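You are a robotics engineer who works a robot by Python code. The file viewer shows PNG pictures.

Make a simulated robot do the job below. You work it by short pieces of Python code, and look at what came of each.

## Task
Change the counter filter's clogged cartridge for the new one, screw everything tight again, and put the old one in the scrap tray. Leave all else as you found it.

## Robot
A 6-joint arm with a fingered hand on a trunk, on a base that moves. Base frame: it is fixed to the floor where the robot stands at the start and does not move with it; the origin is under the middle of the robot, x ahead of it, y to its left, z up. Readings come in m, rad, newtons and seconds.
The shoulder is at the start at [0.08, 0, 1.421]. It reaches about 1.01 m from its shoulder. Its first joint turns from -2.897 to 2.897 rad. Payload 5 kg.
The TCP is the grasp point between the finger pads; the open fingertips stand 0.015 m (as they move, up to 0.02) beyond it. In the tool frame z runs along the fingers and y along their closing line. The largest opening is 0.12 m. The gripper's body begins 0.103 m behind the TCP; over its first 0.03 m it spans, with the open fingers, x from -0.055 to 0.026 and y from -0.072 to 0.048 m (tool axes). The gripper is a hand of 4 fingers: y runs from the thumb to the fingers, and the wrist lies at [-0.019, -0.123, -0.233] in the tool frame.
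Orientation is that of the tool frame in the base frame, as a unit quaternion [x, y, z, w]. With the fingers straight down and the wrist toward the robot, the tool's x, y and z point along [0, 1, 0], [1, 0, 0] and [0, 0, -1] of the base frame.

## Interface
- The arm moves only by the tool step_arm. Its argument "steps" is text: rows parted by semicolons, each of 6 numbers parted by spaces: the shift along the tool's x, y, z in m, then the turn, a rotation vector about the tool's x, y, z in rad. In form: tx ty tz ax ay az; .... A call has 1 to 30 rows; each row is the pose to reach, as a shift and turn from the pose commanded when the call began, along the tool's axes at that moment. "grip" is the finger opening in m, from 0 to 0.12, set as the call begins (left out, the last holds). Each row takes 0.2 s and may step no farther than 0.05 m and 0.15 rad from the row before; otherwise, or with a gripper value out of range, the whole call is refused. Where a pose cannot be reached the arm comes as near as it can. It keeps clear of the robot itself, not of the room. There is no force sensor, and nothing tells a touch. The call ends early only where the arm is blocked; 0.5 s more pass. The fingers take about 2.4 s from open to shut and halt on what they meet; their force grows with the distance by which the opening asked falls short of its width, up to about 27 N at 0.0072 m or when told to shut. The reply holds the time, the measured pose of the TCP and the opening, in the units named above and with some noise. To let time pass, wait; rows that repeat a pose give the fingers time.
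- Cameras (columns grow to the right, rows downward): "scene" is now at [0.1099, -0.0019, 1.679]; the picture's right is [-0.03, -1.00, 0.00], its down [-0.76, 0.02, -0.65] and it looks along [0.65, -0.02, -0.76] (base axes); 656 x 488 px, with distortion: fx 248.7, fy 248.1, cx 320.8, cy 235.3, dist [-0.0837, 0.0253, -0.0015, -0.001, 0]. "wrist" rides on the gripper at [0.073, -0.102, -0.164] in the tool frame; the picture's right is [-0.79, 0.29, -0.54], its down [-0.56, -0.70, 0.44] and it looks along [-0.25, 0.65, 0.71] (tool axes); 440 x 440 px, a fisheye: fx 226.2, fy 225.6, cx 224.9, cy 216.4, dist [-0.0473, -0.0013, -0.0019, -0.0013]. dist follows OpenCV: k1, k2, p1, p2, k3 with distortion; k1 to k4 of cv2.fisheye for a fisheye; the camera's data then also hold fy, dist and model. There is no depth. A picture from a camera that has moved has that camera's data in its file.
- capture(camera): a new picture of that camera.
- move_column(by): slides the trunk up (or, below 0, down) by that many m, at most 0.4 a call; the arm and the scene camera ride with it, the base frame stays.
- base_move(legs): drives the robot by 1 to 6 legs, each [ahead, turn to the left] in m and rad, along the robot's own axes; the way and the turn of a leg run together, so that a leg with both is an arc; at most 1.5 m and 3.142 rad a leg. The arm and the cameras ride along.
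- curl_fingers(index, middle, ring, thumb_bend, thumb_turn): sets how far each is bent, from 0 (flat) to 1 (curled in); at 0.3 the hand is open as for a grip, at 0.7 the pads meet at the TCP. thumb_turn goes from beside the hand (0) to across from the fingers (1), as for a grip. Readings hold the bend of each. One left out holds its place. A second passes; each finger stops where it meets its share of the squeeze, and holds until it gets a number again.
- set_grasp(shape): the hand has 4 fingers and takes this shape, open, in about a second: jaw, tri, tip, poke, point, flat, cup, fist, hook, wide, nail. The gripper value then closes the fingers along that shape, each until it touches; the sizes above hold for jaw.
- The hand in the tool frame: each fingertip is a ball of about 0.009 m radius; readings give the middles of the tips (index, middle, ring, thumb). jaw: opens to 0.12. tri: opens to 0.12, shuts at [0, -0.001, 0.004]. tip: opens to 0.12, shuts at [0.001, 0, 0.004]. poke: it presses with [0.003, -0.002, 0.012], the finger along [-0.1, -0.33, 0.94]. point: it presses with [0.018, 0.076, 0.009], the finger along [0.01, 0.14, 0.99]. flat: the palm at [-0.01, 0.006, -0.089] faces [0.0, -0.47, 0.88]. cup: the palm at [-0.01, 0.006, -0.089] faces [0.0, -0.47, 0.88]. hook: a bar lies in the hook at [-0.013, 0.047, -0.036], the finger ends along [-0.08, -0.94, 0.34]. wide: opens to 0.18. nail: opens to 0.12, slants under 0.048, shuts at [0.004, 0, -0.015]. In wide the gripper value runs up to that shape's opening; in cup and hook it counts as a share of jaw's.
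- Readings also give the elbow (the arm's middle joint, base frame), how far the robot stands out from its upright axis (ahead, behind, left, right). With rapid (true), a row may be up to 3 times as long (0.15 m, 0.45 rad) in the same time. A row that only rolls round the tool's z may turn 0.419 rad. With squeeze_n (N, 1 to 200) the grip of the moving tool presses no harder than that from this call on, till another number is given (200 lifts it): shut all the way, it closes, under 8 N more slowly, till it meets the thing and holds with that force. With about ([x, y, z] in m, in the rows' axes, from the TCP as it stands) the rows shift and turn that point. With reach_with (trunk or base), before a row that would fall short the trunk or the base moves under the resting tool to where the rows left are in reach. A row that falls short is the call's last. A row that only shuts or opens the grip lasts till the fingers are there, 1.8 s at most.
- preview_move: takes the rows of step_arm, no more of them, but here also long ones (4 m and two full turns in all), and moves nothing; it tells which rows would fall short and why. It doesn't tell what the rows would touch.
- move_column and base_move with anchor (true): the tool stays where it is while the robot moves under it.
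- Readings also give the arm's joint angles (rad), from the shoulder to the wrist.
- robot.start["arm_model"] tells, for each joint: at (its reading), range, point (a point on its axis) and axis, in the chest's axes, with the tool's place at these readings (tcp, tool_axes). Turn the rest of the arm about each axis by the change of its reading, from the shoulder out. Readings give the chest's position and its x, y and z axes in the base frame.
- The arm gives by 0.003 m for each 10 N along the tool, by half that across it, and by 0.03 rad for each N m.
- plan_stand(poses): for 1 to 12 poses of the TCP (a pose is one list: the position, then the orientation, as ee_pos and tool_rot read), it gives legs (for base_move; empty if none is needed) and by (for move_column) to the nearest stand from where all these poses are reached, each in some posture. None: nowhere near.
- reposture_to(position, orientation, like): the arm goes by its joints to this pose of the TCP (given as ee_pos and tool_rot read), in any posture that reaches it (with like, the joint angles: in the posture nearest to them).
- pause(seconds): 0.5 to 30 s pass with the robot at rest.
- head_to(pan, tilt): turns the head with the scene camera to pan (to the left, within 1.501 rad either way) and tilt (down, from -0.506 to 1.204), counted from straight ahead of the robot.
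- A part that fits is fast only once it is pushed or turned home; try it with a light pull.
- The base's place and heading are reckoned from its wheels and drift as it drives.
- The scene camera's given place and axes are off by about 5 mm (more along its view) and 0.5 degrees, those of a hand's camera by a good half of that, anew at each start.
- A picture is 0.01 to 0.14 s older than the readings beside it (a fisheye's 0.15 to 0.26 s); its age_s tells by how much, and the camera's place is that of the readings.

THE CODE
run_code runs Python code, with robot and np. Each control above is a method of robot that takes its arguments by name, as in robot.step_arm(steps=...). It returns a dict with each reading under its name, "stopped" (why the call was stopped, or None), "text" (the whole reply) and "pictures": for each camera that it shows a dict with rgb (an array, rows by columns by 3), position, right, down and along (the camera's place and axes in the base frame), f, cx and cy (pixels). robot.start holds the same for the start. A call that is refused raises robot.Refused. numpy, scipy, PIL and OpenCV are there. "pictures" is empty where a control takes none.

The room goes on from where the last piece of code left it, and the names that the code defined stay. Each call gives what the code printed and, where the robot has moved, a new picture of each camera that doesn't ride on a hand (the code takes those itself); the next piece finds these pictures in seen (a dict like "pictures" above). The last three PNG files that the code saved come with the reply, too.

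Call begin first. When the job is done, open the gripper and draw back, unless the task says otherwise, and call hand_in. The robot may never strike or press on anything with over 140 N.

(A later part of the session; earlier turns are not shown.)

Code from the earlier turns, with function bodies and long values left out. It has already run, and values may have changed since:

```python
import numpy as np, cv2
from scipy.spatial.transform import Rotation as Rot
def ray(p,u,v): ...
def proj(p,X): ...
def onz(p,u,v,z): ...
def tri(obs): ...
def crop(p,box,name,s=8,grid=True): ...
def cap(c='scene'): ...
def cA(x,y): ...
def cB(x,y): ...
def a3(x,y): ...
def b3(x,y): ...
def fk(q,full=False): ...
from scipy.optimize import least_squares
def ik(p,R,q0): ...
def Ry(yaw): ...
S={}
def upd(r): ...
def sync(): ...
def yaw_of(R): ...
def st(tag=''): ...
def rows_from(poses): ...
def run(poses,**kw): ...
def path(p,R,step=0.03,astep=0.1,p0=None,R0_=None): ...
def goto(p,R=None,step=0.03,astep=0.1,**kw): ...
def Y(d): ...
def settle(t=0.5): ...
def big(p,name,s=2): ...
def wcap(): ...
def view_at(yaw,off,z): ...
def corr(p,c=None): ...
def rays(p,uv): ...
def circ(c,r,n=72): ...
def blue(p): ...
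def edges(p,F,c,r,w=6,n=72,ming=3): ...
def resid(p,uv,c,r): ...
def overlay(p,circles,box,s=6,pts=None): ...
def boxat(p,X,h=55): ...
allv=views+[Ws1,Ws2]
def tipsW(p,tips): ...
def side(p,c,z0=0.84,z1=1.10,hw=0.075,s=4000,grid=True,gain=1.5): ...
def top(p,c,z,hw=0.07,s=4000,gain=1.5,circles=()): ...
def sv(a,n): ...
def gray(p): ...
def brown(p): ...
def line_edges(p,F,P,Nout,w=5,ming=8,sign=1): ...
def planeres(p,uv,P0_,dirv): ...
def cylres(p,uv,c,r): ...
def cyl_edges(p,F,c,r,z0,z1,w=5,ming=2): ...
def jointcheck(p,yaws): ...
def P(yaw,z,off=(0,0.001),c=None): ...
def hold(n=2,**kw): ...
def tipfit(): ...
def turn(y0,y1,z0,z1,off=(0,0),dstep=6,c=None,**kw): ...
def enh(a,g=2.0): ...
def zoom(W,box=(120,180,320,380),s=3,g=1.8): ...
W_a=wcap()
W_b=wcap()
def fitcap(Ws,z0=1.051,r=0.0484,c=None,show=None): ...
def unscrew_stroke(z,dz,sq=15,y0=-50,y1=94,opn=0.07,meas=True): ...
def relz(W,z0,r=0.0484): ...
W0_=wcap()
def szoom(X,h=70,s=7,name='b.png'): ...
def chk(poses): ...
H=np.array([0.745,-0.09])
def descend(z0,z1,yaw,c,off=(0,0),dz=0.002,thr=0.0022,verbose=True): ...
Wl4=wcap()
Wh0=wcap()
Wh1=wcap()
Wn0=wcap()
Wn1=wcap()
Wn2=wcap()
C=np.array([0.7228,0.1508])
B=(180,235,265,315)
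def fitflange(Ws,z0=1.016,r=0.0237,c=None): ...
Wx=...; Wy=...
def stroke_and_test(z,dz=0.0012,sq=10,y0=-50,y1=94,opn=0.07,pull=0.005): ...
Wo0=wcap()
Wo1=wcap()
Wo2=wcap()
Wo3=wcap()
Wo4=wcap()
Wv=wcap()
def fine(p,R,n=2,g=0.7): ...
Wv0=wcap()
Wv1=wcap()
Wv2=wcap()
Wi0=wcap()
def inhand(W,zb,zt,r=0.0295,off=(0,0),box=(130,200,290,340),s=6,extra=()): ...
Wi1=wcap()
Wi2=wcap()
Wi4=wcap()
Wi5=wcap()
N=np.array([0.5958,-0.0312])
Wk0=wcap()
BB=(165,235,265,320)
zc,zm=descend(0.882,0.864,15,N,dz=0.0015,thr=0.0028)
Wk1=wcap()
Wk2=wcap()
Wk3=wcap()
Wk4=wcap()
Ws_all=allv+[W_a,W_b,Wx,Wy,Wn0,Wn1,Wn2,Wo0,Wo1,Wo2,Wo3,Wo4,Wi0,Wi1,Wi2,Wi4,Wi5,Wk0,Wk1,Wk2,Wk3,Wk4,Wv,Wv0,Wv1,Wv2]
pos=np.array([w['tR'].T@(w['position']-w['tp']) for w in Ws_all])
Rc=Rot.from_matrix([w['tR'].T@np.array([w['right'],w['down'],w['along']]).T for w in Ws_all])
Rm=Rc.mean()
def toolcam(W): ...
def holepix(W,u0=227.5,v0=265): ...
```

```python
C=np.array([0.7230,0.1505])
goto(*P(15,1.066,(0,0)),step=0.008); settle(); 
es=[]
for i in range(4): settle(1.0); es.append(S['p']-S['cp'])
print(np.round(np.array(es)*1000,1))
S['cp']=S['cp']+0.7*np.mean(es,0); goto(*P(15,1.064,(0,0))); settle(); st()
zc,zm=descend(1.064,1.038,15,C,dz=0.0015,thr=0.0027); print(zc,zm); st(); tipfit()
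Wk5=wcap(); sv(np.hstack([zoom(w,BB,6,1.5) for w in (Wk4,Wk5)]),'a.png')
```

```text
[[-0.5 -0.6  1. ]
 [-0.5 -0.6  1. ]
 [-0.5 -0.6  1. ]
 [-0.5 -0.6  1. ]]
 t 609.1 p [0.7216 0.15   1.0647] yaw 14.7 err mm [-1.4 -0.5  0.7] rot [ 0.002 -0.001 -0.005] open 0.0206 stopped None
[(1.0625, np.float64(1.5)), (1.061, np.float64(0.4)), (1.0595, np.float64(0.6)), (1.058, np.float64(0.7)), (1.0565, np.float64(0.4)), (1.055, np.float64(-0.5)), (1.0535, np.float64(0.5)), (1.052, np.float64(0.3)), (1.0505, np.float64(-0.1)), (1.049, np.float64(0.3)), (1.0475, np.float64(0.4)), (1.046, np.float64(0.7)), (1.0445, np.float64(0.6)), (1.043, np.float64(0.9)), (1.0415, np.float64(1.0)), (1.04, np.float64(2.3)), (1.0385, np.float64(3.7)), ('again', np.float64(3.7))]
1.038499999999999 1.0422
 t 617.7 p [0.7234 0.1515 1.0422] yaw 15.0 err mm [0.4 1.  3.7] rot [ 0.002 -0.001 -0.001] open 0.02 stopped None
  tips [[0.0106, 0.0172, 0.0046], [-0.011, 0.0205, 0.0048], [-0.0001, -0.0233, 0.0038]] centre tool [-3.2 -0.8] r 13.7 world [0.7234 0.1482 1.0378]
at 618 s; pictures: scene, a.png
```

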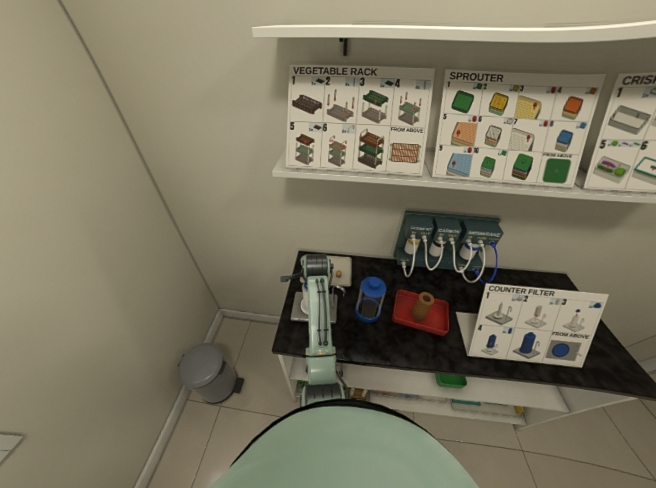

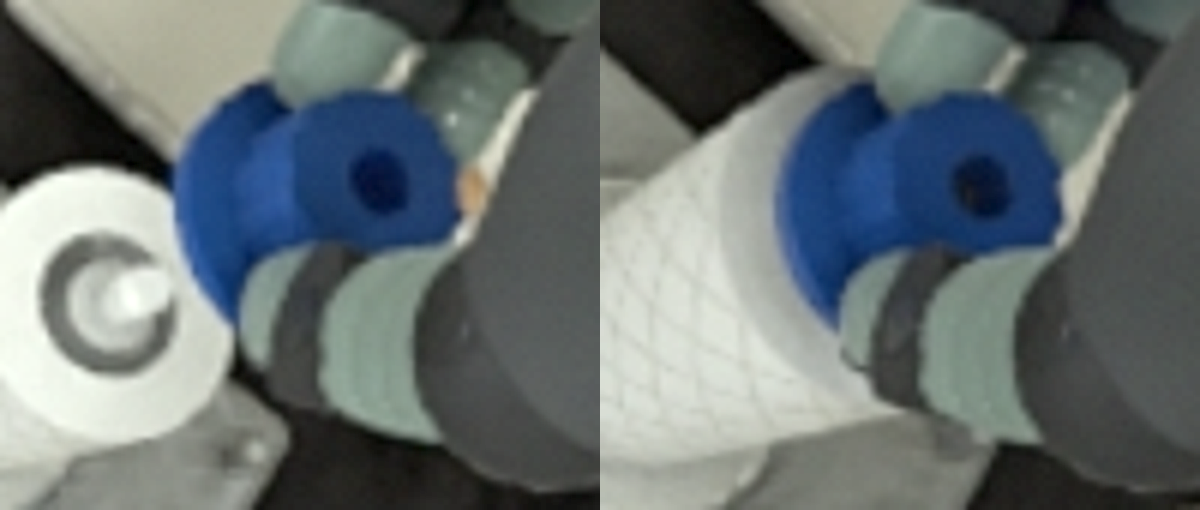

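```python
goto(*P(15,1.0412,(0,0)))
turn(15,94,1.0412,1.0412); settle(); st(); tipfit(); Wk6=wcap()
goto(*P(94,1.0402,(0,0)))
turn(94,-50,1.0402,1.0395,dstep=5); settle(); st(); tipfit(); Wk7=wcap()
def pulltest(yaw,z,pull=0.0045):
    goto(*P(yaw,z+pull,(0,0)),step=0.002); settle(); lag=S['p'][2]-S['cp'][2]; st('pull'); W=wcap()
    goto(*P(yaw,z,(0,0)),step=0.002); return lag,W
lag,Wk8=pulltest(-50,1.0412); print(lag)
sv(np.hstack([zoom(w,BB,6,1.5) for w in (Wk6,Wk7,Wk8)]),'a.png')
```

```text
t 621.9 p [0.7245 0.1518 1.0417] yaw 93.7 err mm [1.5 1.3 0.5] rot [ 0.006 -0.004 -0.006] open 0.0215 stopped None
  tips [[0.0103, 0.021, 0.0058], [-0.0112, 0.0182, 0.0038], [0.0003, -0.0219, 0.0027]] centre tool [2.1 0.3] r 13.3 world [0.7224 0.152  1.0376]
 t 628.9 p [0.7204 0.1482 1.0409] yaw -49.7 err mm [-2.6 -2.3  1.4] rot [0.001 0.004 0.006] open 0.0213 stopped None
  tips [[0.0115, 0.0205, 0.0055], [-0.011, 0.018, 0.005], [0.0002, -0.0233, 0.0029]] centre tool [ 2.4 -0.5] r 13.9 world [0.7219 0.1502 1.0364]
pull t 630.3 p [0.7209 0.1491 1.0414] yaw -49.7 err mm [-2.1 -1.4 -4.3] rot [-0.003  0.008  0.006] open 0.0214 stopped None
-0.0042999999999997485
at 631 s; pictures: scene, a.png
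```

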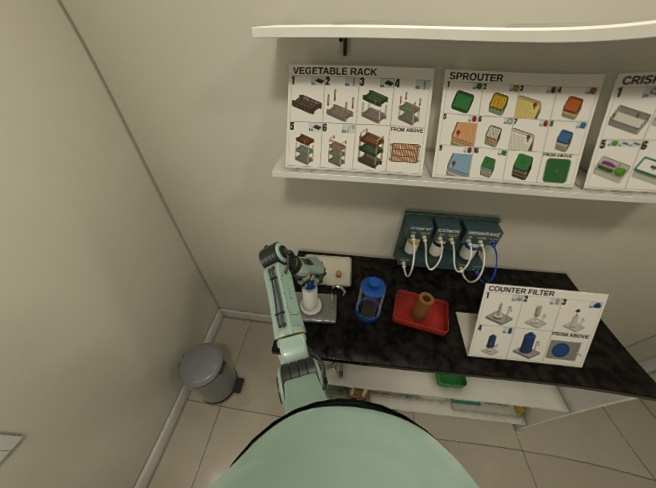

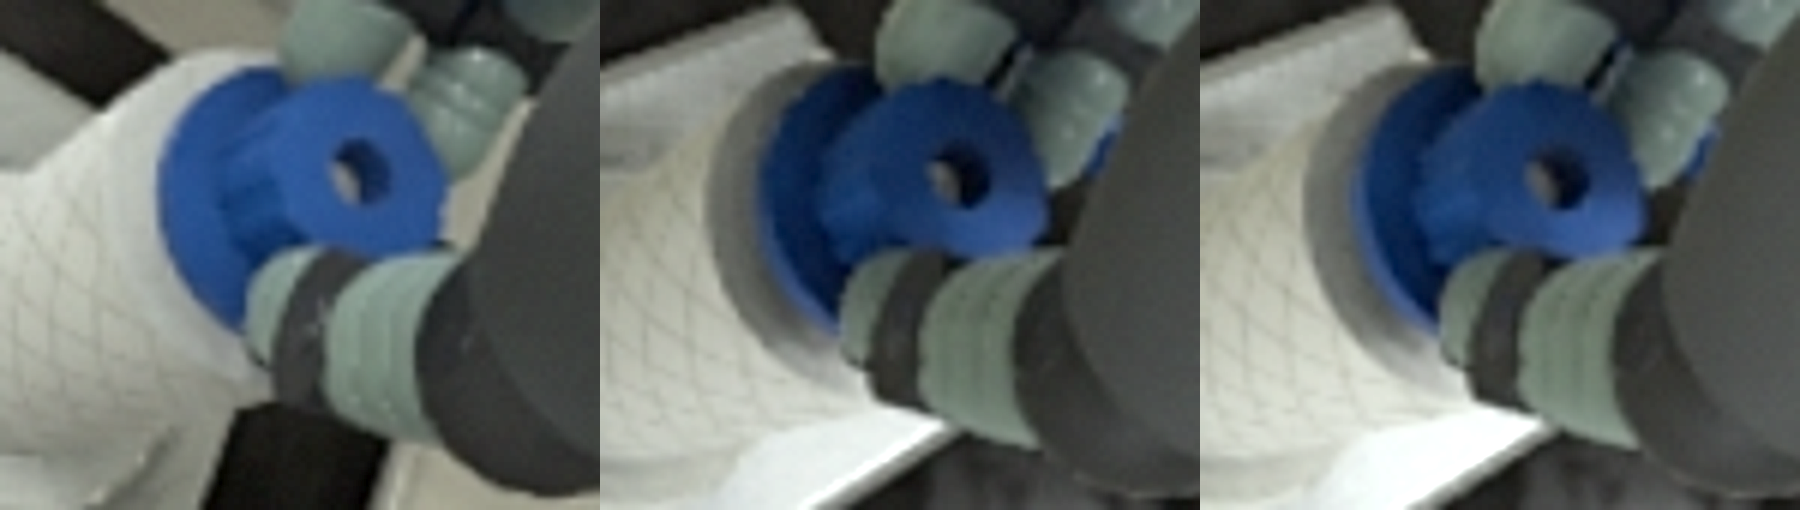

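```python
def twist():
    e=Rot.from_matrix(S['R']@S['cR'].T).as_rotvec()[2]; t=np.array(S['r']['fingertips'])
    return round(e*1000), round((t[3,0]-(t[0,0]+t[1,0])/2)*1000,1)
def screw_stroke(z,dz,sq,opn,y0=94,y1=-50,parts=3,dstep=6,pics=None,box=None):
    hold(2,grip=opn)
    turn(yaw_of(S['cR']),y0,S['cp'][2],z,dstep=8); settle(); st('open'); Wo=wcap()
    hold(2,grip=0.0,squeeze_n=sq); tipfit(); tw=[twist()]
    ys=np.linspace(y0,y1,parts+1); zs=np.linspace(z,z-dz,parts+1)
    for i in range(parts):
        turn(ys[i],ys[i+1],zs[i],zs[i+1],dstep=dstep); tw.append(twist())
        if pics is not None: pics.append(wcap())
    st('end'); print('  twist',[(int(a),float(b)) for a,b in tw])
    return Wo
ns=1; z=1.0412; ims=[]
for k in range(4):
    Wo=screw_stroke(z,0.0007,12,0.055); z-=0.0007; ns+=1; ims.append(zoom(Wo,B,5,1.8))
sv(np.hstack(ims),'a.png'); print(ns,z)
```

```text
open t 637.3 p [0.7226 0.1512 1.0418] yaw 94.1 err mm [-0.4  0.7  0.6] rot [ 0.004 -0.004  0.002] open 0.0546 stopped None
  tips [[0.0116, 0.0188, 0.0045], [-0.0117, 0.0176, 0.0046], [0.0001, -0.023, 0.0028]] centre tool [ 0.9 -0.7] r 13.3 world [0.7215 0.1508 1.0375]
end t 646.3 p [0.7232 0.1501 1.0409] yaw -50.0 err mm [ 0.2 -0.4  0.4] rot [ 0.004 -0.005 -0.   ] open 0.0234 stopped None
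  twist [(0, 0.2), (1, -0.0), (1, 0.7), (0, 0.7)]
open t 652.7 p [0.7234 0.151  1.0407] yaw 93.8 err mm [0.4 0.5 0.2] rot [ 0.004 -0.006 -0.004] open 0.0547 stopped None
  tips [[0.0126, 0.0195, 0.0047], [-0.011, 0.0189, 0.0039], [-0.0002, -0.0235, 0.0024]] centre tool [ 1.3 -0.5] r 14.0 world [0.722  0.1504 1.0368]
end t 660.9 p [0.722  0.1497 1.0384] yaw -49.9 err mm [-1.  -0.8 -1.4] rot [ 0.001 -0.002  0.002] open 0.022 stopped None
  twist [(-4, -1.0), (1, -1.0), (1, -0.9), (2, 0.6)]
open t 667.2 p [0.7234 0.1506 1.0408] yaw 94.0 err mm [0.4 0.1 1. ] rot [ 0.008 -0.004  0.   ] open 0.0548 stopped None
  tips [[0.0119, 0.019, 0.0051], [-0.0115, 0.0201, 0.0052], [0.0011, -0.0227, 0.004]] centre tool [-0.7  0. ] r 13.8 world [0.7238 0.1512 1.036 ]
end t 675.4 p [0.7234 0.1506 1.0402] yaw -49.8 err mm [0.4 0.1 1.1] rot [0.006 0.    0.004] open 0.0214 stopped None
  twist [(-2, 0.9), (-5, 1.0), (1, 0.3), (4, -0.5)]
open t 681.7 p [0.7224 0.151  1.0388] yaw 93.9 err mm [-0.6  0.5 -0.3] rot [ 0.006  0.    -0.002] open 0.0547 stopped None
  tips [[0.0111, 0.0178, 0.0048], [-0.0107, 0.0188, 0.0039], [-0.0002, -0.0228, 0.0029]] centre tool [-0.7 -0.8] r 13.0 world [0.7229 0.1499 1.0353]
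end t 689.8 p [0.7227 0.151  1.0387] yaw -50.0 err mm [-0.3  0.5  0.3] rot [ 0.002 -0.006 -0.   ] open 0.022 stopped None
  twist [(-2, -0.4), (-3, -0.4), (-5, -0.4), (0, -1.3)]
5 1.0384000000000002
at 690 s; pictures: scene, a.png
```

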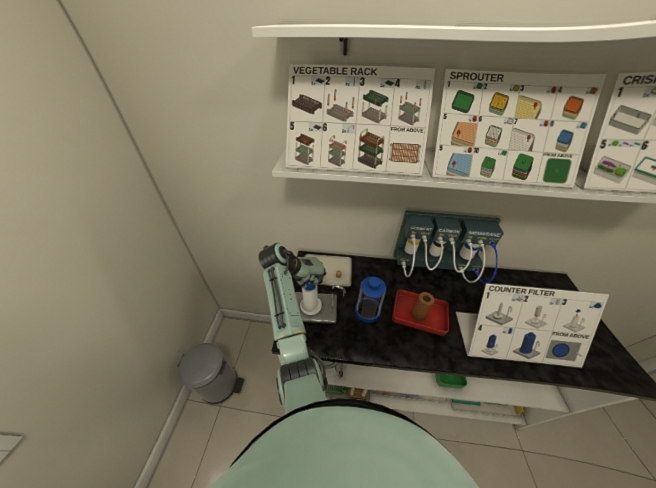

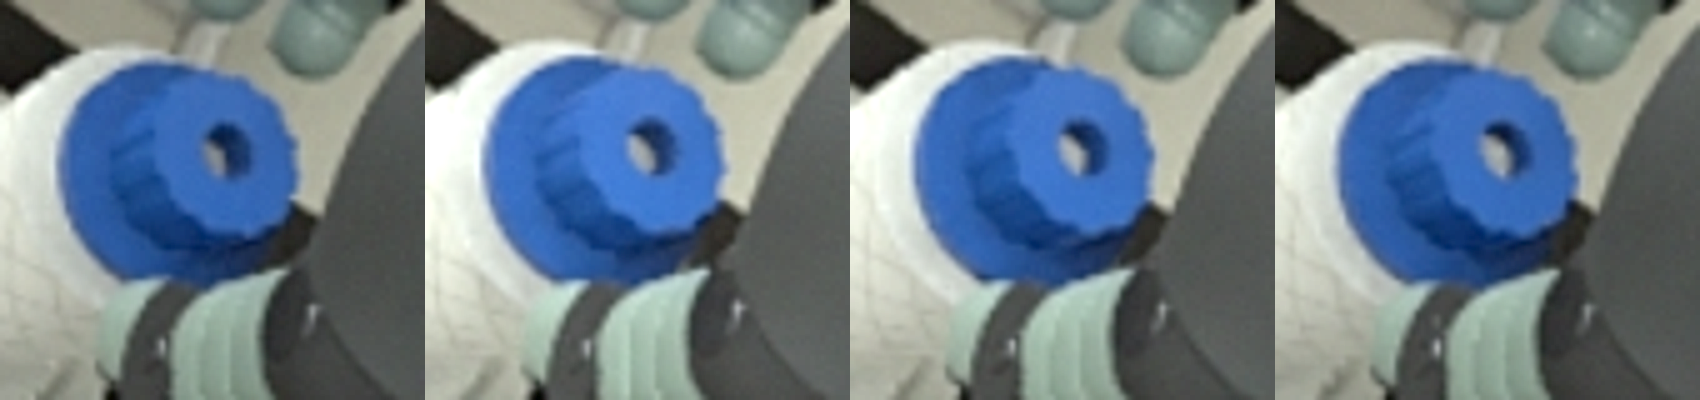

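```python
ims=[]
for k in range(4):
    Wo=screw_stroke(z,0.0007,12,0.055); z-=0.0007; ns+=1; ims.append(zoom(Wo,B,5,1.8))
sv(np.hstack(ims),'a.png'); print(ns,z)
```

```text
open t 696.1 p [0.7226 0.1503 1.0378] yaw 93.9 err mm [-0.4 -0.2 -0.6] rot [ 0.002 -0.002 -0.002] open 0.0551 stopped None
  tips [[0.0118, 0.0197, 0.0046], [-0.0115, 0.02, 0.0037], [0.0, -0.0243, 0.0024]] centre tool [-0.1 -0.7] r 14.6 world [0.7225 0.1497 1.0344]
end t 705.1 p [0.7228 0.1506 1.0369] yaw -50.2 err mm [-0.2  0.1 -0.8] rot [ 0.004 -0.005 -0.004] open 0.023 stopped None
  twist [(-4, -0.1), (1, -1.4), (4, -0.9), (-4, 0.7)]
open t 711.5 p [0.7248 0.1512 1.0369] yaw 94.0 err mm [ 1.8  0.7 -0.8] rot [0.002 0.    0.   ] open 0.0549 stopped None
  tips [[0.0106, 0.0195, 0.005], [-0.0116, 0.0183, 0.0042], [0.0002, -0.0213, 0.0034]] centre tool [0.5 0.3] r 12.7 world [0.7242 0.1514 1.0325]
end t 719.6 p [0.7218 0.1503 1.038 ] yaw -50.0 err mm [-1.2 -0.2  1. ] rot [ 0.001 -0.008 -0.   ] open 0.0221 stopped None
  twist [(0, 0.7), (-3, 0.1), (-2, 0.3), (0, 0.3)]
open t 726.0 p [0.7234 0.1502 1.038 ] yaw 94.0 err mm [ 0.4 -0.3  1. ] rot [-0.002 -0.002  0.   ] open 0.0552 stopped None
  tips [[0.0107, 0.0205, 0.0049], [-0.0107, 0.0178, 0.0041], [0.0, -0.023, 0.0024]] centre tool [ 2.5 -0.5] r 13.6 world [0.7206 0.1503 1.0333]
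end t 734.3 p [0.7222 0.1503 1.0365] yaw -49.9 err mm [-0.8 -0.2  0.2] rot [ 0.006 -0.004  0.002] open 0.0229 stopped None
  twist [(0, 0.0), (1, -0.1), (-5, 0.0), (2, 0.6)]
open t 740.7 p [0.7242 0.151  1.0366] yaw 93.9 err mm [1.2 0.5 0.3] rot [ 0.004 -0.004 -0.002] open 0.0551 stopped None
  tips [[0.012, 0.0205, 0.0044], [-0.0114, 0.0193, 0.005], [-0.0004, -0.023, 0.004]] centre tool [1.3 0. ] r 14.1 world [0.7228 0.1506 1.0322]
end t 748.5 p [0.722  0.1496 1.0357] yaw -49.9 err mm [-1.  -0.9  0.1] rot [ 0.003 -0.001  0.002] open 0.0224 stopped None
  twist [(-2, -0.7), (4, -1.0), (-2, 0.7), (2, -0.8)]
9 1.0356000000000005
at 748 s; pictures: scene, a.png
```

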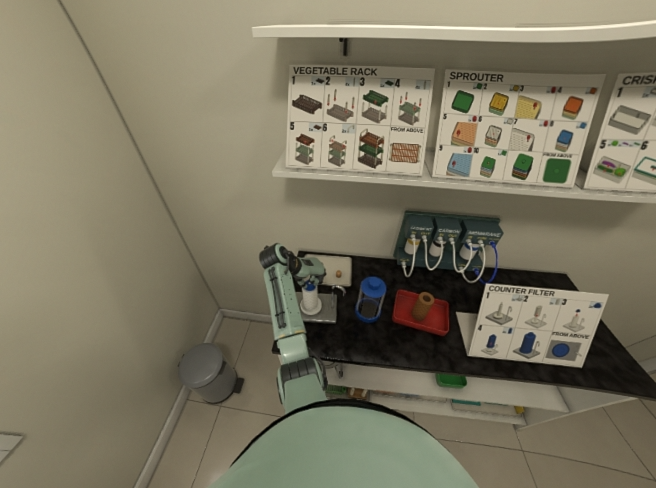

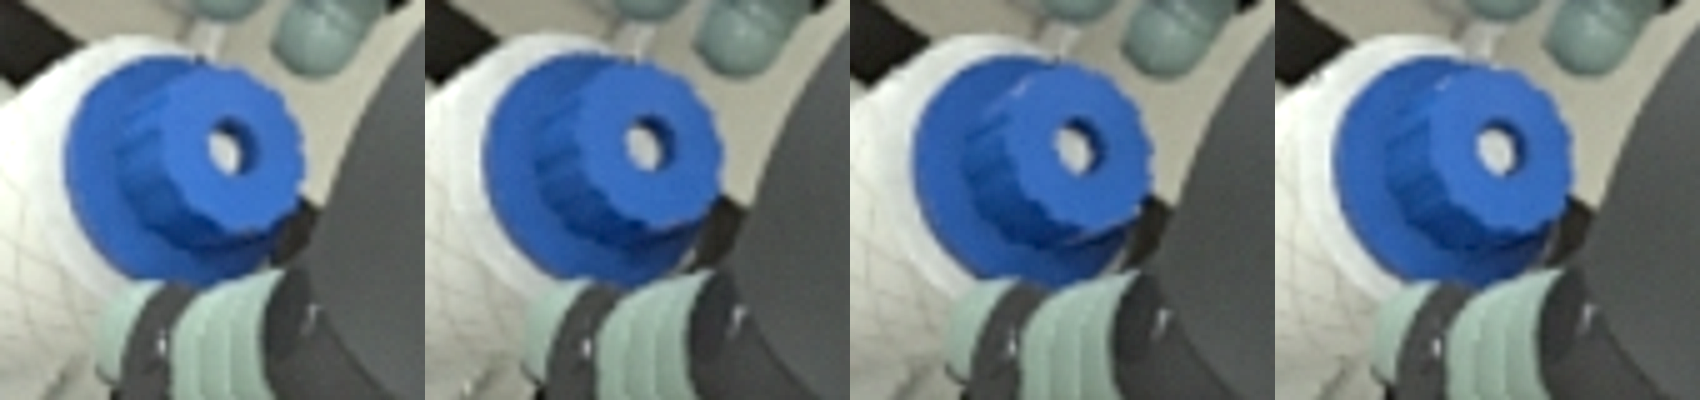

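```python
def tooltop(W,zt,hw=0.022,s=7000,g=2.2):
    q=toolcam(W); xs=np.arange(-hw,hw,1/s); XX,YY=np.meshgrid(-xs,-xs)
    uv=proj(q,np.c_[XX.ravel(),YY.ravel(),np.full(XX.size,zt)]).astype(np.float32)
    a=cv2.remap(W['rgb'],uv[:,0].reshape(XX.shape),uv[:,1].reshape(XX.shape),cv2.INTER_CUBIC)
    return enh(a,g)
def sheet(ims,n):
    ims=list(ims)
    while len(ims)%n: ims.append(ims[0]*0)
    return np.vstack([np.hstack(ims[i:i+n]) for i in range(0,len(ims),n)])
pics=[]
Wo=screw_stroke(z,0.0007,16,0.055,parts=12,dstep=4,pics=pics); z-=0.0007; ns+=1
sv(sheet([tooltop(w,-0.001) for w in pics],4),'a.png'); sv(zoom(Wo,B,5,1.8),'b.png'); print(ns,z)
```

```text
open t 754.8 p [0.724  0.1499 1.0374] yaw 94.0 err mm [ 1.  -0.6  1.8] rot [ 0.002 -0.002  0.   ] open 0.0542 stopped None
  tips [[0.0121, 0.02, 0.0046], [-0.011, 0.0192, 0.0055], [0.0004, -0.0223, 0.0027]] centre tool [1.2 0.2] r 13.6 world [0.7224 0.1506 1.0323]
end t 768.4 p [0.7229 0.1502 1.0365] yaw -49.9 err mm [-0.1 -0.3  1.6] rot [0.002 0.001 0.002] open 0.0221 stopped None
  twist [(-4, -0.2), (2, -1.3), (-1, -0.4), (1, -0.4), (-1, 0.3), (1, 0.3), (0, 0.3), (2, 0.3), (1, -1.8), (-1, -0.8), (0, -0.6), (-1, -0.6), (2, -0.6)]
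10 1.0349000000000006
at 768 s; pictures: scene, a.png, b.png
```

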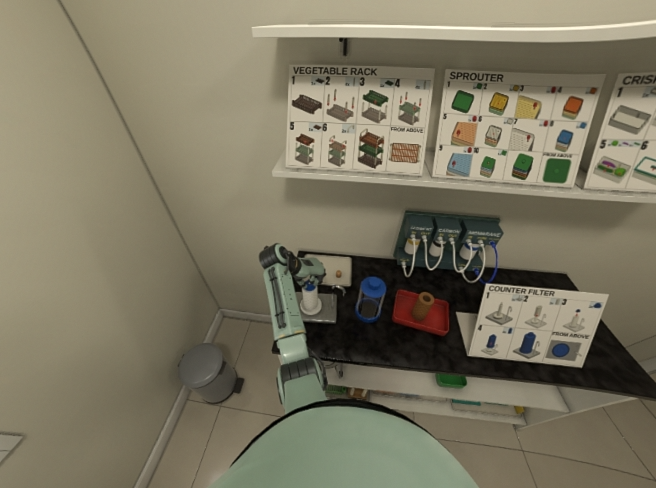

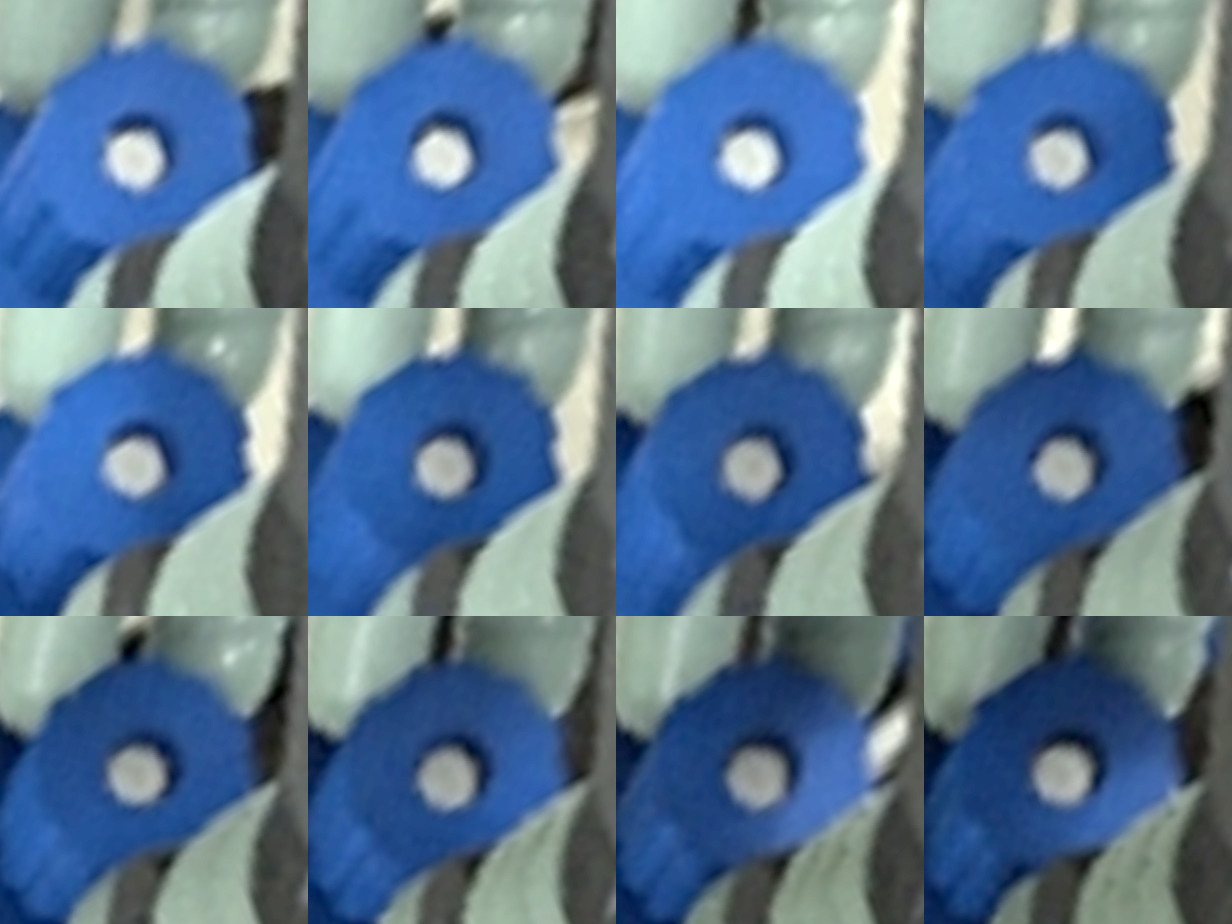

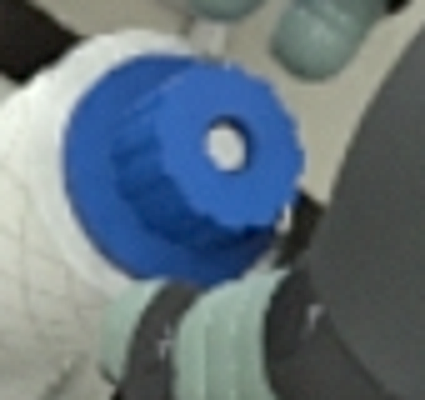

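```python
pics=[]; z=1.0343
Wo=screw_stroke(z,0.0005,16,0.055,parts=12,dstep=4,pics=pics); z-=0.0005; ns+=1
sv(sheet([tooltop(w,-0.001) for w in pics],4),'a.png'); sv(zoom(Wo,B,5,1.8),'b.png'); print(ns,z); tipfit()
```

```text
open t 774.7 p [0.7238 0.1507 1.0356] yaw 93.9 err mm [0.8 0.2 1.3] rot [ 0.004  0.    -0.002] open 0.0541 stopped None
  tips [[0.0111, 0.0197, 0.0034], [-0.0112, 0.0199, 0.0039], [0.0, -0.0213, 0.003]] centre tool [-0.2  0.8] r 13.1 world [0.7248 0.1496 1.0315]
end t 788.0 p [0.7236 0.1505 1.0339] yaw -49.0 err mm [0.6 0.  0.1] rot [ 0.004 -0.005  0.017] open 0.0233 stopped None
  twist [(-2, 0.0), (6, -2.0), (1, -0.7), (5, 0.2), (5, 0.6), (-1, -0.8), (0, -1.8), (8, -2.2), (12, -2.6), (15, -2.1), (9, -2.0), (13, -5.2), (17, -6.5)]
11 1.0338
  tips [[0.0106, 0.0189, 0.004], [-0.0122, 0.018, 0.0035], [-0.0073, -0.0205, 0.0027]] centre tool [-0.1 -0. ] r 12.7 world [0.7236 0.1505 1.0305]
at 788 s; pictures: scene, a.png, b.png
```

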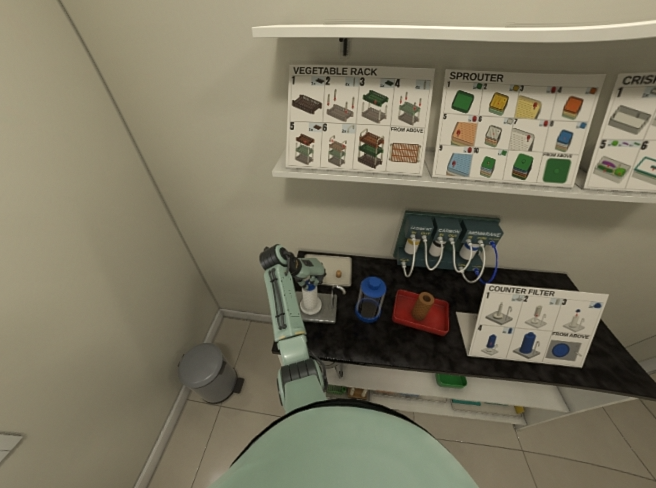

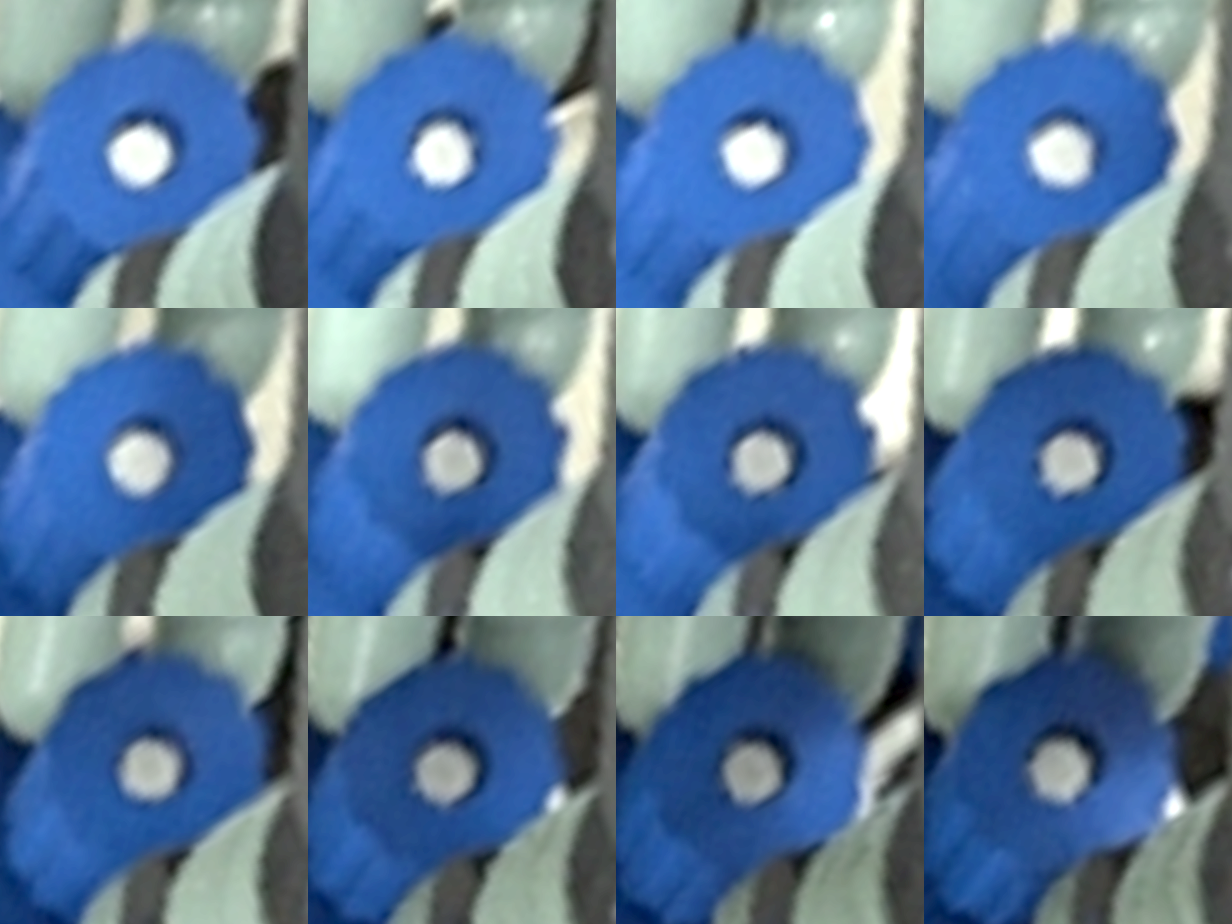

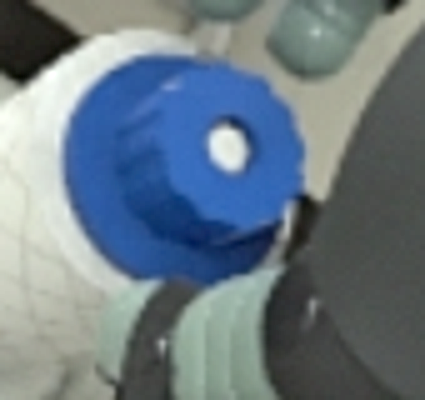

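```python
z=1.034
turn(-50,-44,1.0338,z,dstep=3)
hold(2,grip=0.055); turn(-44,70,z,z,dstep=8); settle(); st(); Wt0=wcap()
hold(2,grip=0.0,squeeze_n=22); tipfit(); tw=[twist()]; yw=70; pics=[]
for i in range(8):
    turn(yw,yw-5,z,z,dstep=2.5); yw-=5; tw.append(twist()); pics.append(wcap())
    if tw[-1][1]<-6.5 or tw[-1][0]>24: break
print(yw,[(int(a),float(b)) for a,b in tw]); st(); tipfit()
turn(yw,yw+4,z,z,dstep=2); hold(2,grip=0.055); turn(yw+4,70,z,z,dstep=8); settle(); Wt1=wcap()
sv(np.hstack([tooltop(w,-0.001,0.024,12000,1.6) for w in (Wt0,Wt1)]),'a.png'); sv(sheet([tooltop(w,-0.001) for w in pics],4),'b.png')
```

```text
t 794.5 p [0.7243 0.151  1.0358] yaw 70.2 err mm [1.3 0.5 1.8] rot [0.002 0.002 0.003] open 0.0543 stopped None
  tips [[0.013, 0.0188, 0.0049], [-0.0117, 0.0183, 0.0046], [0.0001, -0.0209, 0.0027]] centre tool [1.  0.8] r 12.7 world [0.7235 0.1524 1.0316]
30 [(1, -0.5), (5, -2.5), (8, -5.0), (10, -4.2), (17, -5.9), (17, -6.1), (21, -5.8), (17, -5.4), (21, -5.2)]
 t 802.6 p [0.722  0.1516 1.0356] yaw 31.2 err mm [-1.   1.1  1.6] rot [0.008 0.002 0.021] open 0.0193 stopped None
  tips [[0.0119, 0.0172, 0.0047], [-0.0114, 0.0204, 0.0041], [-0.0049, -0.0216, 0.0028]] centre tool [-2.3  0.3] r 13.1 world [0.7234 0.1498 1.0317]
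at 807 s; pictures: scene, a.png, b.png
```

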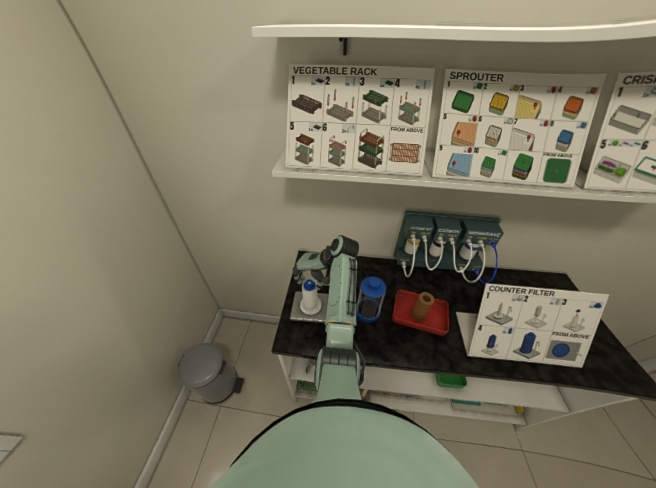

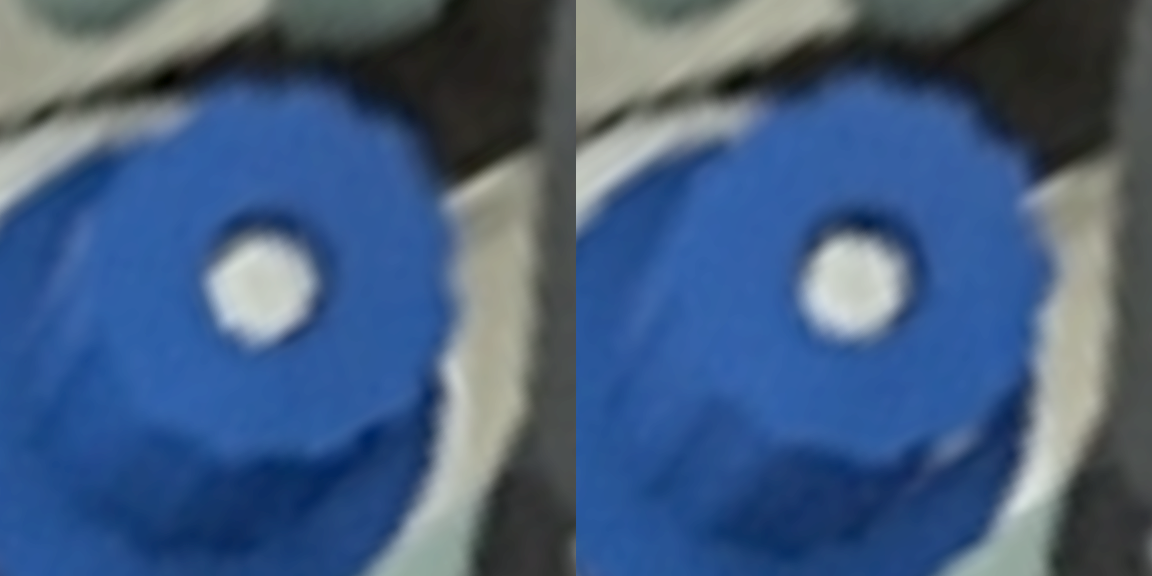

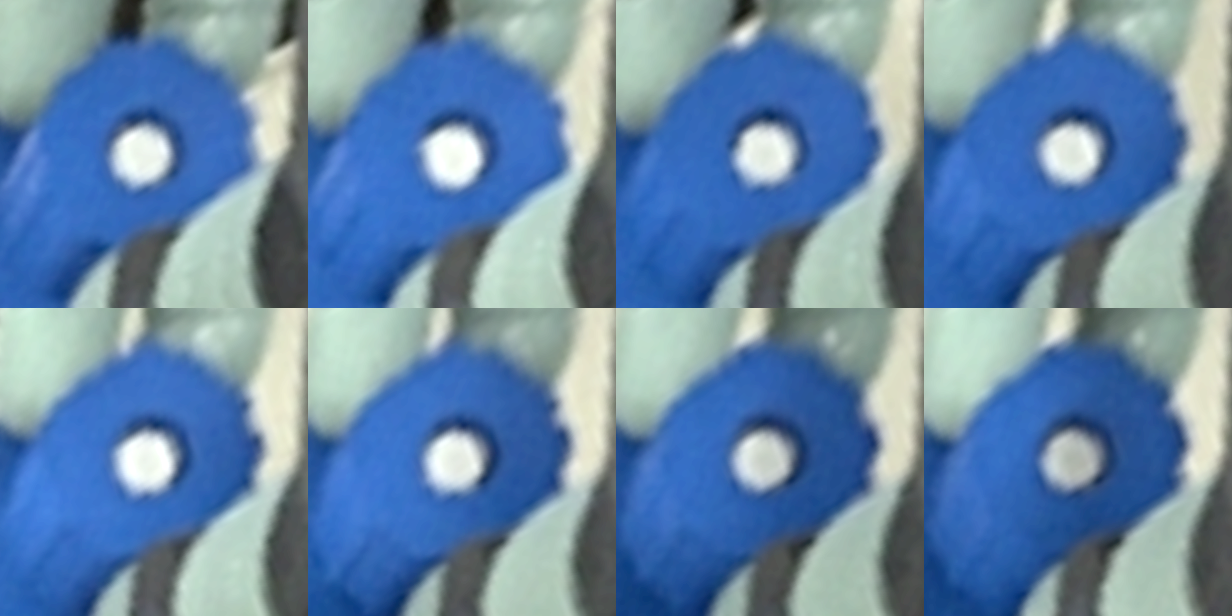

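```python
goto(*P(70,1.09,(0,0)),step=0.012)
turn(70,0,1.09,1.09,dstep=8)
goto([0.60,0.08,1.09],Y(0),step=0.025)
goto([0.56,0.08,0.97],Y(0),step=0.025); settle(); st(); Wn9=wcap()
sv(np.hstack([side(corr(w),C,0.85,1.07,0.06,5000,gain=1.2) for w in (Wn0,Wn9)]),'a.png')
goto([0.58,0.04,1.12],Y(0),step=0.025,grip=0.07)
goto(*P(10,1.11,(0.03,0.03),H),step=0.025); settle(); st(); Wh2=wcap()
goto(*P(70,1.11,(0.02,0.01),H),step=0.025); settle(); st(); Wh3=wcap()
xh=fitcap([Wh0,Wh1,Wh2,Wh3],z0=1.027,c=H,show='b.png')
```

```text
t 814.3 p [0.5619 0.0813 0.9696] yaw 0.2 err mm [ 1.9  1.3 -0.4] rot [ 0.004 -0.001  0.003] open 0.0552 stopped None
 t 818.8 p [ 0.7201 -0.1233  1.1105] yaw 9.8 err mm [-0.6  1.5  0.5] rot [ 0.005 -0.004 -0.003] open 0.0665 stopped None
 t 822.1 p [ 0.7624 -0.1066  1.1101] yaw 70.1 err mm [ 2.  -0.4  0.1] rot [0.004 0.001 0.001] open 0.0665 stopped None
  cap [ 0.7452 -0.0924  1.0285] res 0.34 [33, 59, 57, 59]
at 822 s; pictures: scene, a.png
```

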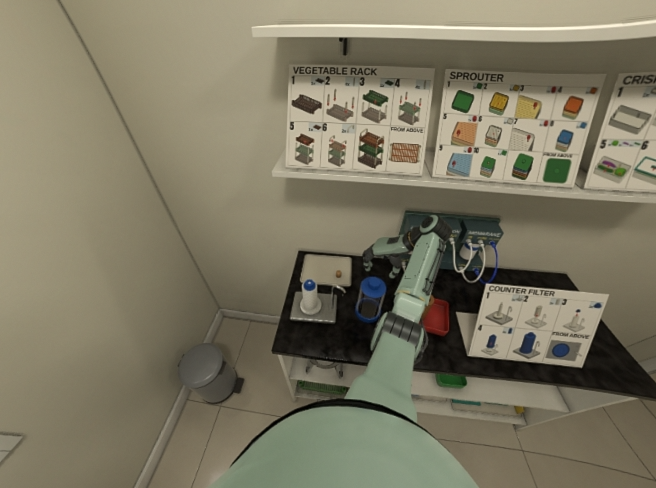

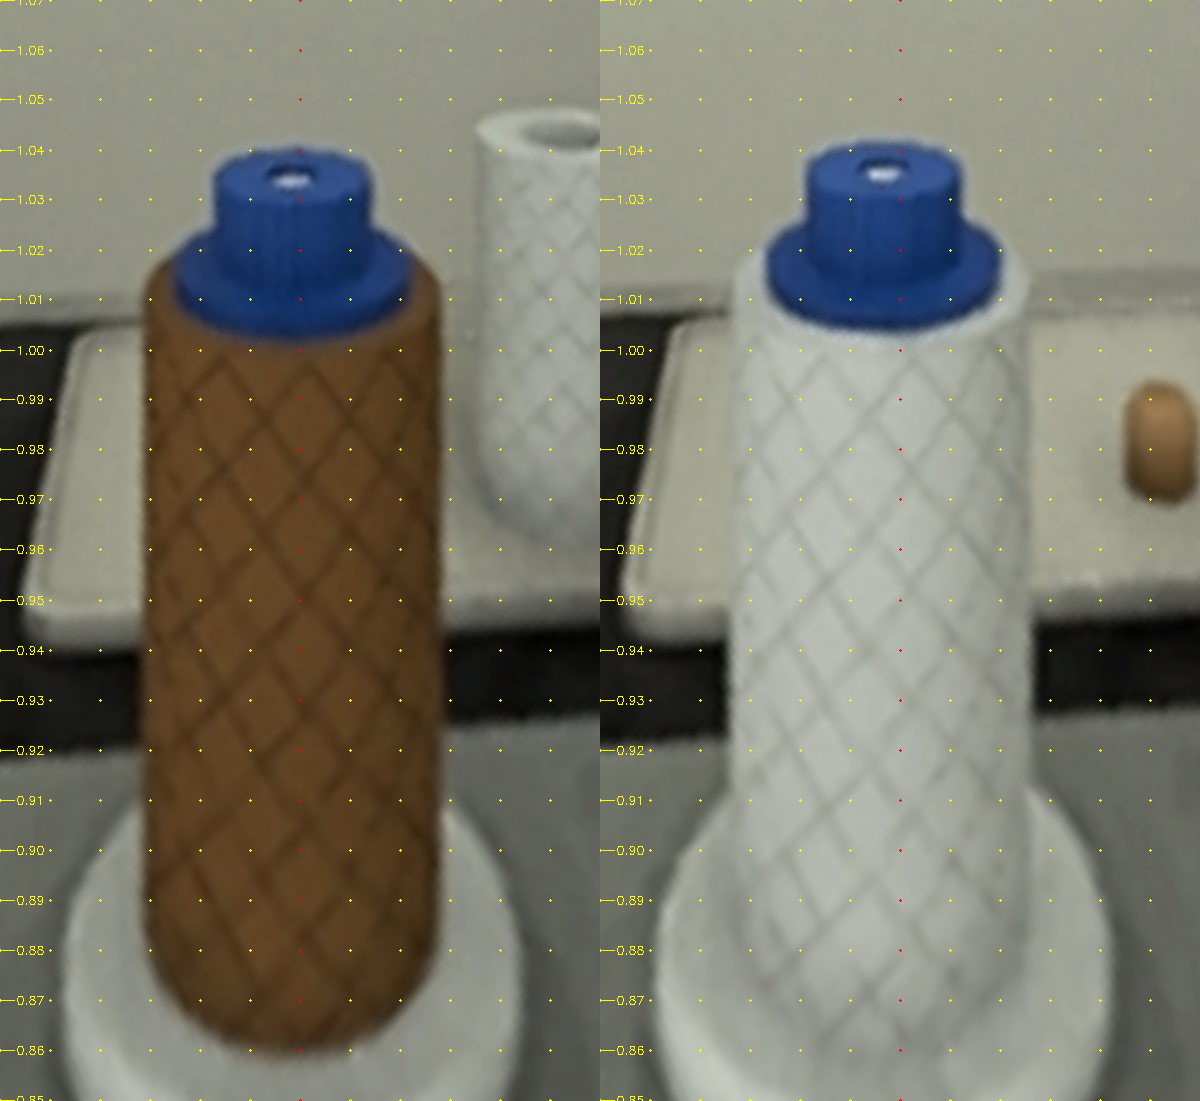

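```python
H=xh[:2].copy()
goto(*P(40,1.09,(0,0),H),step=0.015); settle(); st()
goto(*P(40,1.0555,(0,0),H),step=0.008); settle(); st()
hold(3,grip=0.0,squeeze_n=6); settle(); tipfit()
hold(2,grip=0.0,squeeze_n=16); settle(); st(); tipfit(); Wg0=wcap()
goto(*P(40,1.09,(0,0),H),step=0.006); settle(); st(); tipfit(); Wg1=wcap()
def ringfit(W,zb=0.208,r=0.054,show=None):
    q=toolcam(W); x=np.array([0,0,zb])
    for it in range(3):
        e=edges(q,blue(q),x,r,w=6 if it==0 else 3,n=120,ming=3)
        cc=proj(q,x)[0]; e=np.array([p for p in e if (p-cc)@np.array([-0.93,0.36])>2])
        s=least_squares(lambda y:resid(q,e,[y[0],y[1],zb],r)*1000,x[:2],loss='soft_l1',f_scale=0.5); x[:2]=s.x
    xc=np.array([0,0,0.028])
    for it in range(3):
        e2=edges(q,blue(q),xc,0.0484,w=5 if it==0 else 3,n=90,ming=4)
        e2=np.array([p for p in e2 if p[0]<200 and not (p[1]>278 and p[1]<320 and p[0]>186)])
        s2=least_squares(lambda y:resid(q,e2,[y[0],y[1],0.028],0.0484)*1000,xc[:2],loss='soft_l1',f_scale=0.5); xc[:2]=s2.x
    print('  ring mm',np.round(x[:2]*1000,1),'res',round(np.median(abs(s.fun)),2),len(e),' cap mm',np.round(xc[:2]*1000,1))
    return x[:2],xc[:2],enh(overlay(q,[(x,r,(255,255,0))],(115,215,255,345),4,e),1.5)
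ims=[]
for n,w in [('screwed-50',W_a),('screwed-14',W_b),('screwed94',W0_),('set down',Wl4),('released',Wh0),('grip',Wg0),('lift',Wg1)]:
    print(n); ims.append(ringfit(w)[2])
sv(sheet(ims[1:],3),'a.png')
```

```text
t 824.2 p [ 0.7457 -0.0924  1.0891] yaw 39.8 err mm [ 0.5  0.  -0.9] rot [ 0.011 -0.005 -0.003] open 0.0665 stopped None
 t 826.0 p [ 0.7465 -0.0927  1.0557] yaw 39.8 err mm [ 1.3 -0.3  0.2] rot [ 0.011 -0.005 -0.003] open 0.0665 stopped None
  tips [[0.0121, 0.0248, 0.0051], [-0.0113, 0.0238, 0.0053], [0.0005, -0.032, 0.0039]] centre tool [ 1.6 -2.6] r 20.4 world [ 0.7441 -0.0927  1.05  ]
 t 830.2 p [ 0.7474 -0.0923  1.0544] yaw 39.8 err mm [ 2.2  0.1 -1.1] rot [ 0.008 -0.006 -0.003] open 0.0345 stopped None
  tips [[0.011, 0.0232, 0.0034], [-0.0108, 0.0231, 0.0054], [-0.0008, -0.0313, 0.0022]] centre tool [ 0.2 -3. ] r 19.3 world [ 0.745  -0.094   1.0507]
 t 832.2 p [ 0.7452 -0.0935  1.0896] yaw 39.8 err mm [ 0.  -1.1 -0.4] rot [ 0.006  0.004 -0.004] open 0.0343 stopped None
  tips [[0.011, 0.0232, 0.0034], [-0.0108, 0.0231, 0.0054], [-0.0008, -0.0313, 0.0022]] centre tool [ 0.2 -3. ] r 19.3 world [ 0.7427 -0.0952  1.0859]
screwed-50
  ring mm [-0.2  2.2] res 0.68 57  cap mm [0.4 0.6]
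screwed-14
  ring mm [-0.4  1.1] res 0.36 57  cap mm [-0.7  1.1]
screwed94
  ring mm [0.3 2.5] res 0.7 57  cap mm [0.3 0.7]
set down
  ring mm [ 1.3 -0.7] res 0.49 57  cap mm [ 1.  -0.4]
released
  ring mm [0.3 0.1] res 0.55 57  cap mm [ 0.  -0.6]
grip
  ring mm [ 1.1 -2.4] res 0.52 57  cap mm [ 1.9 -1.8]
lift
  ring mm [ 2.4 -2.9] res 0.5 57  cap mm [ 2.  -1.9]
at 832 s; pictures: scene, a.png
```

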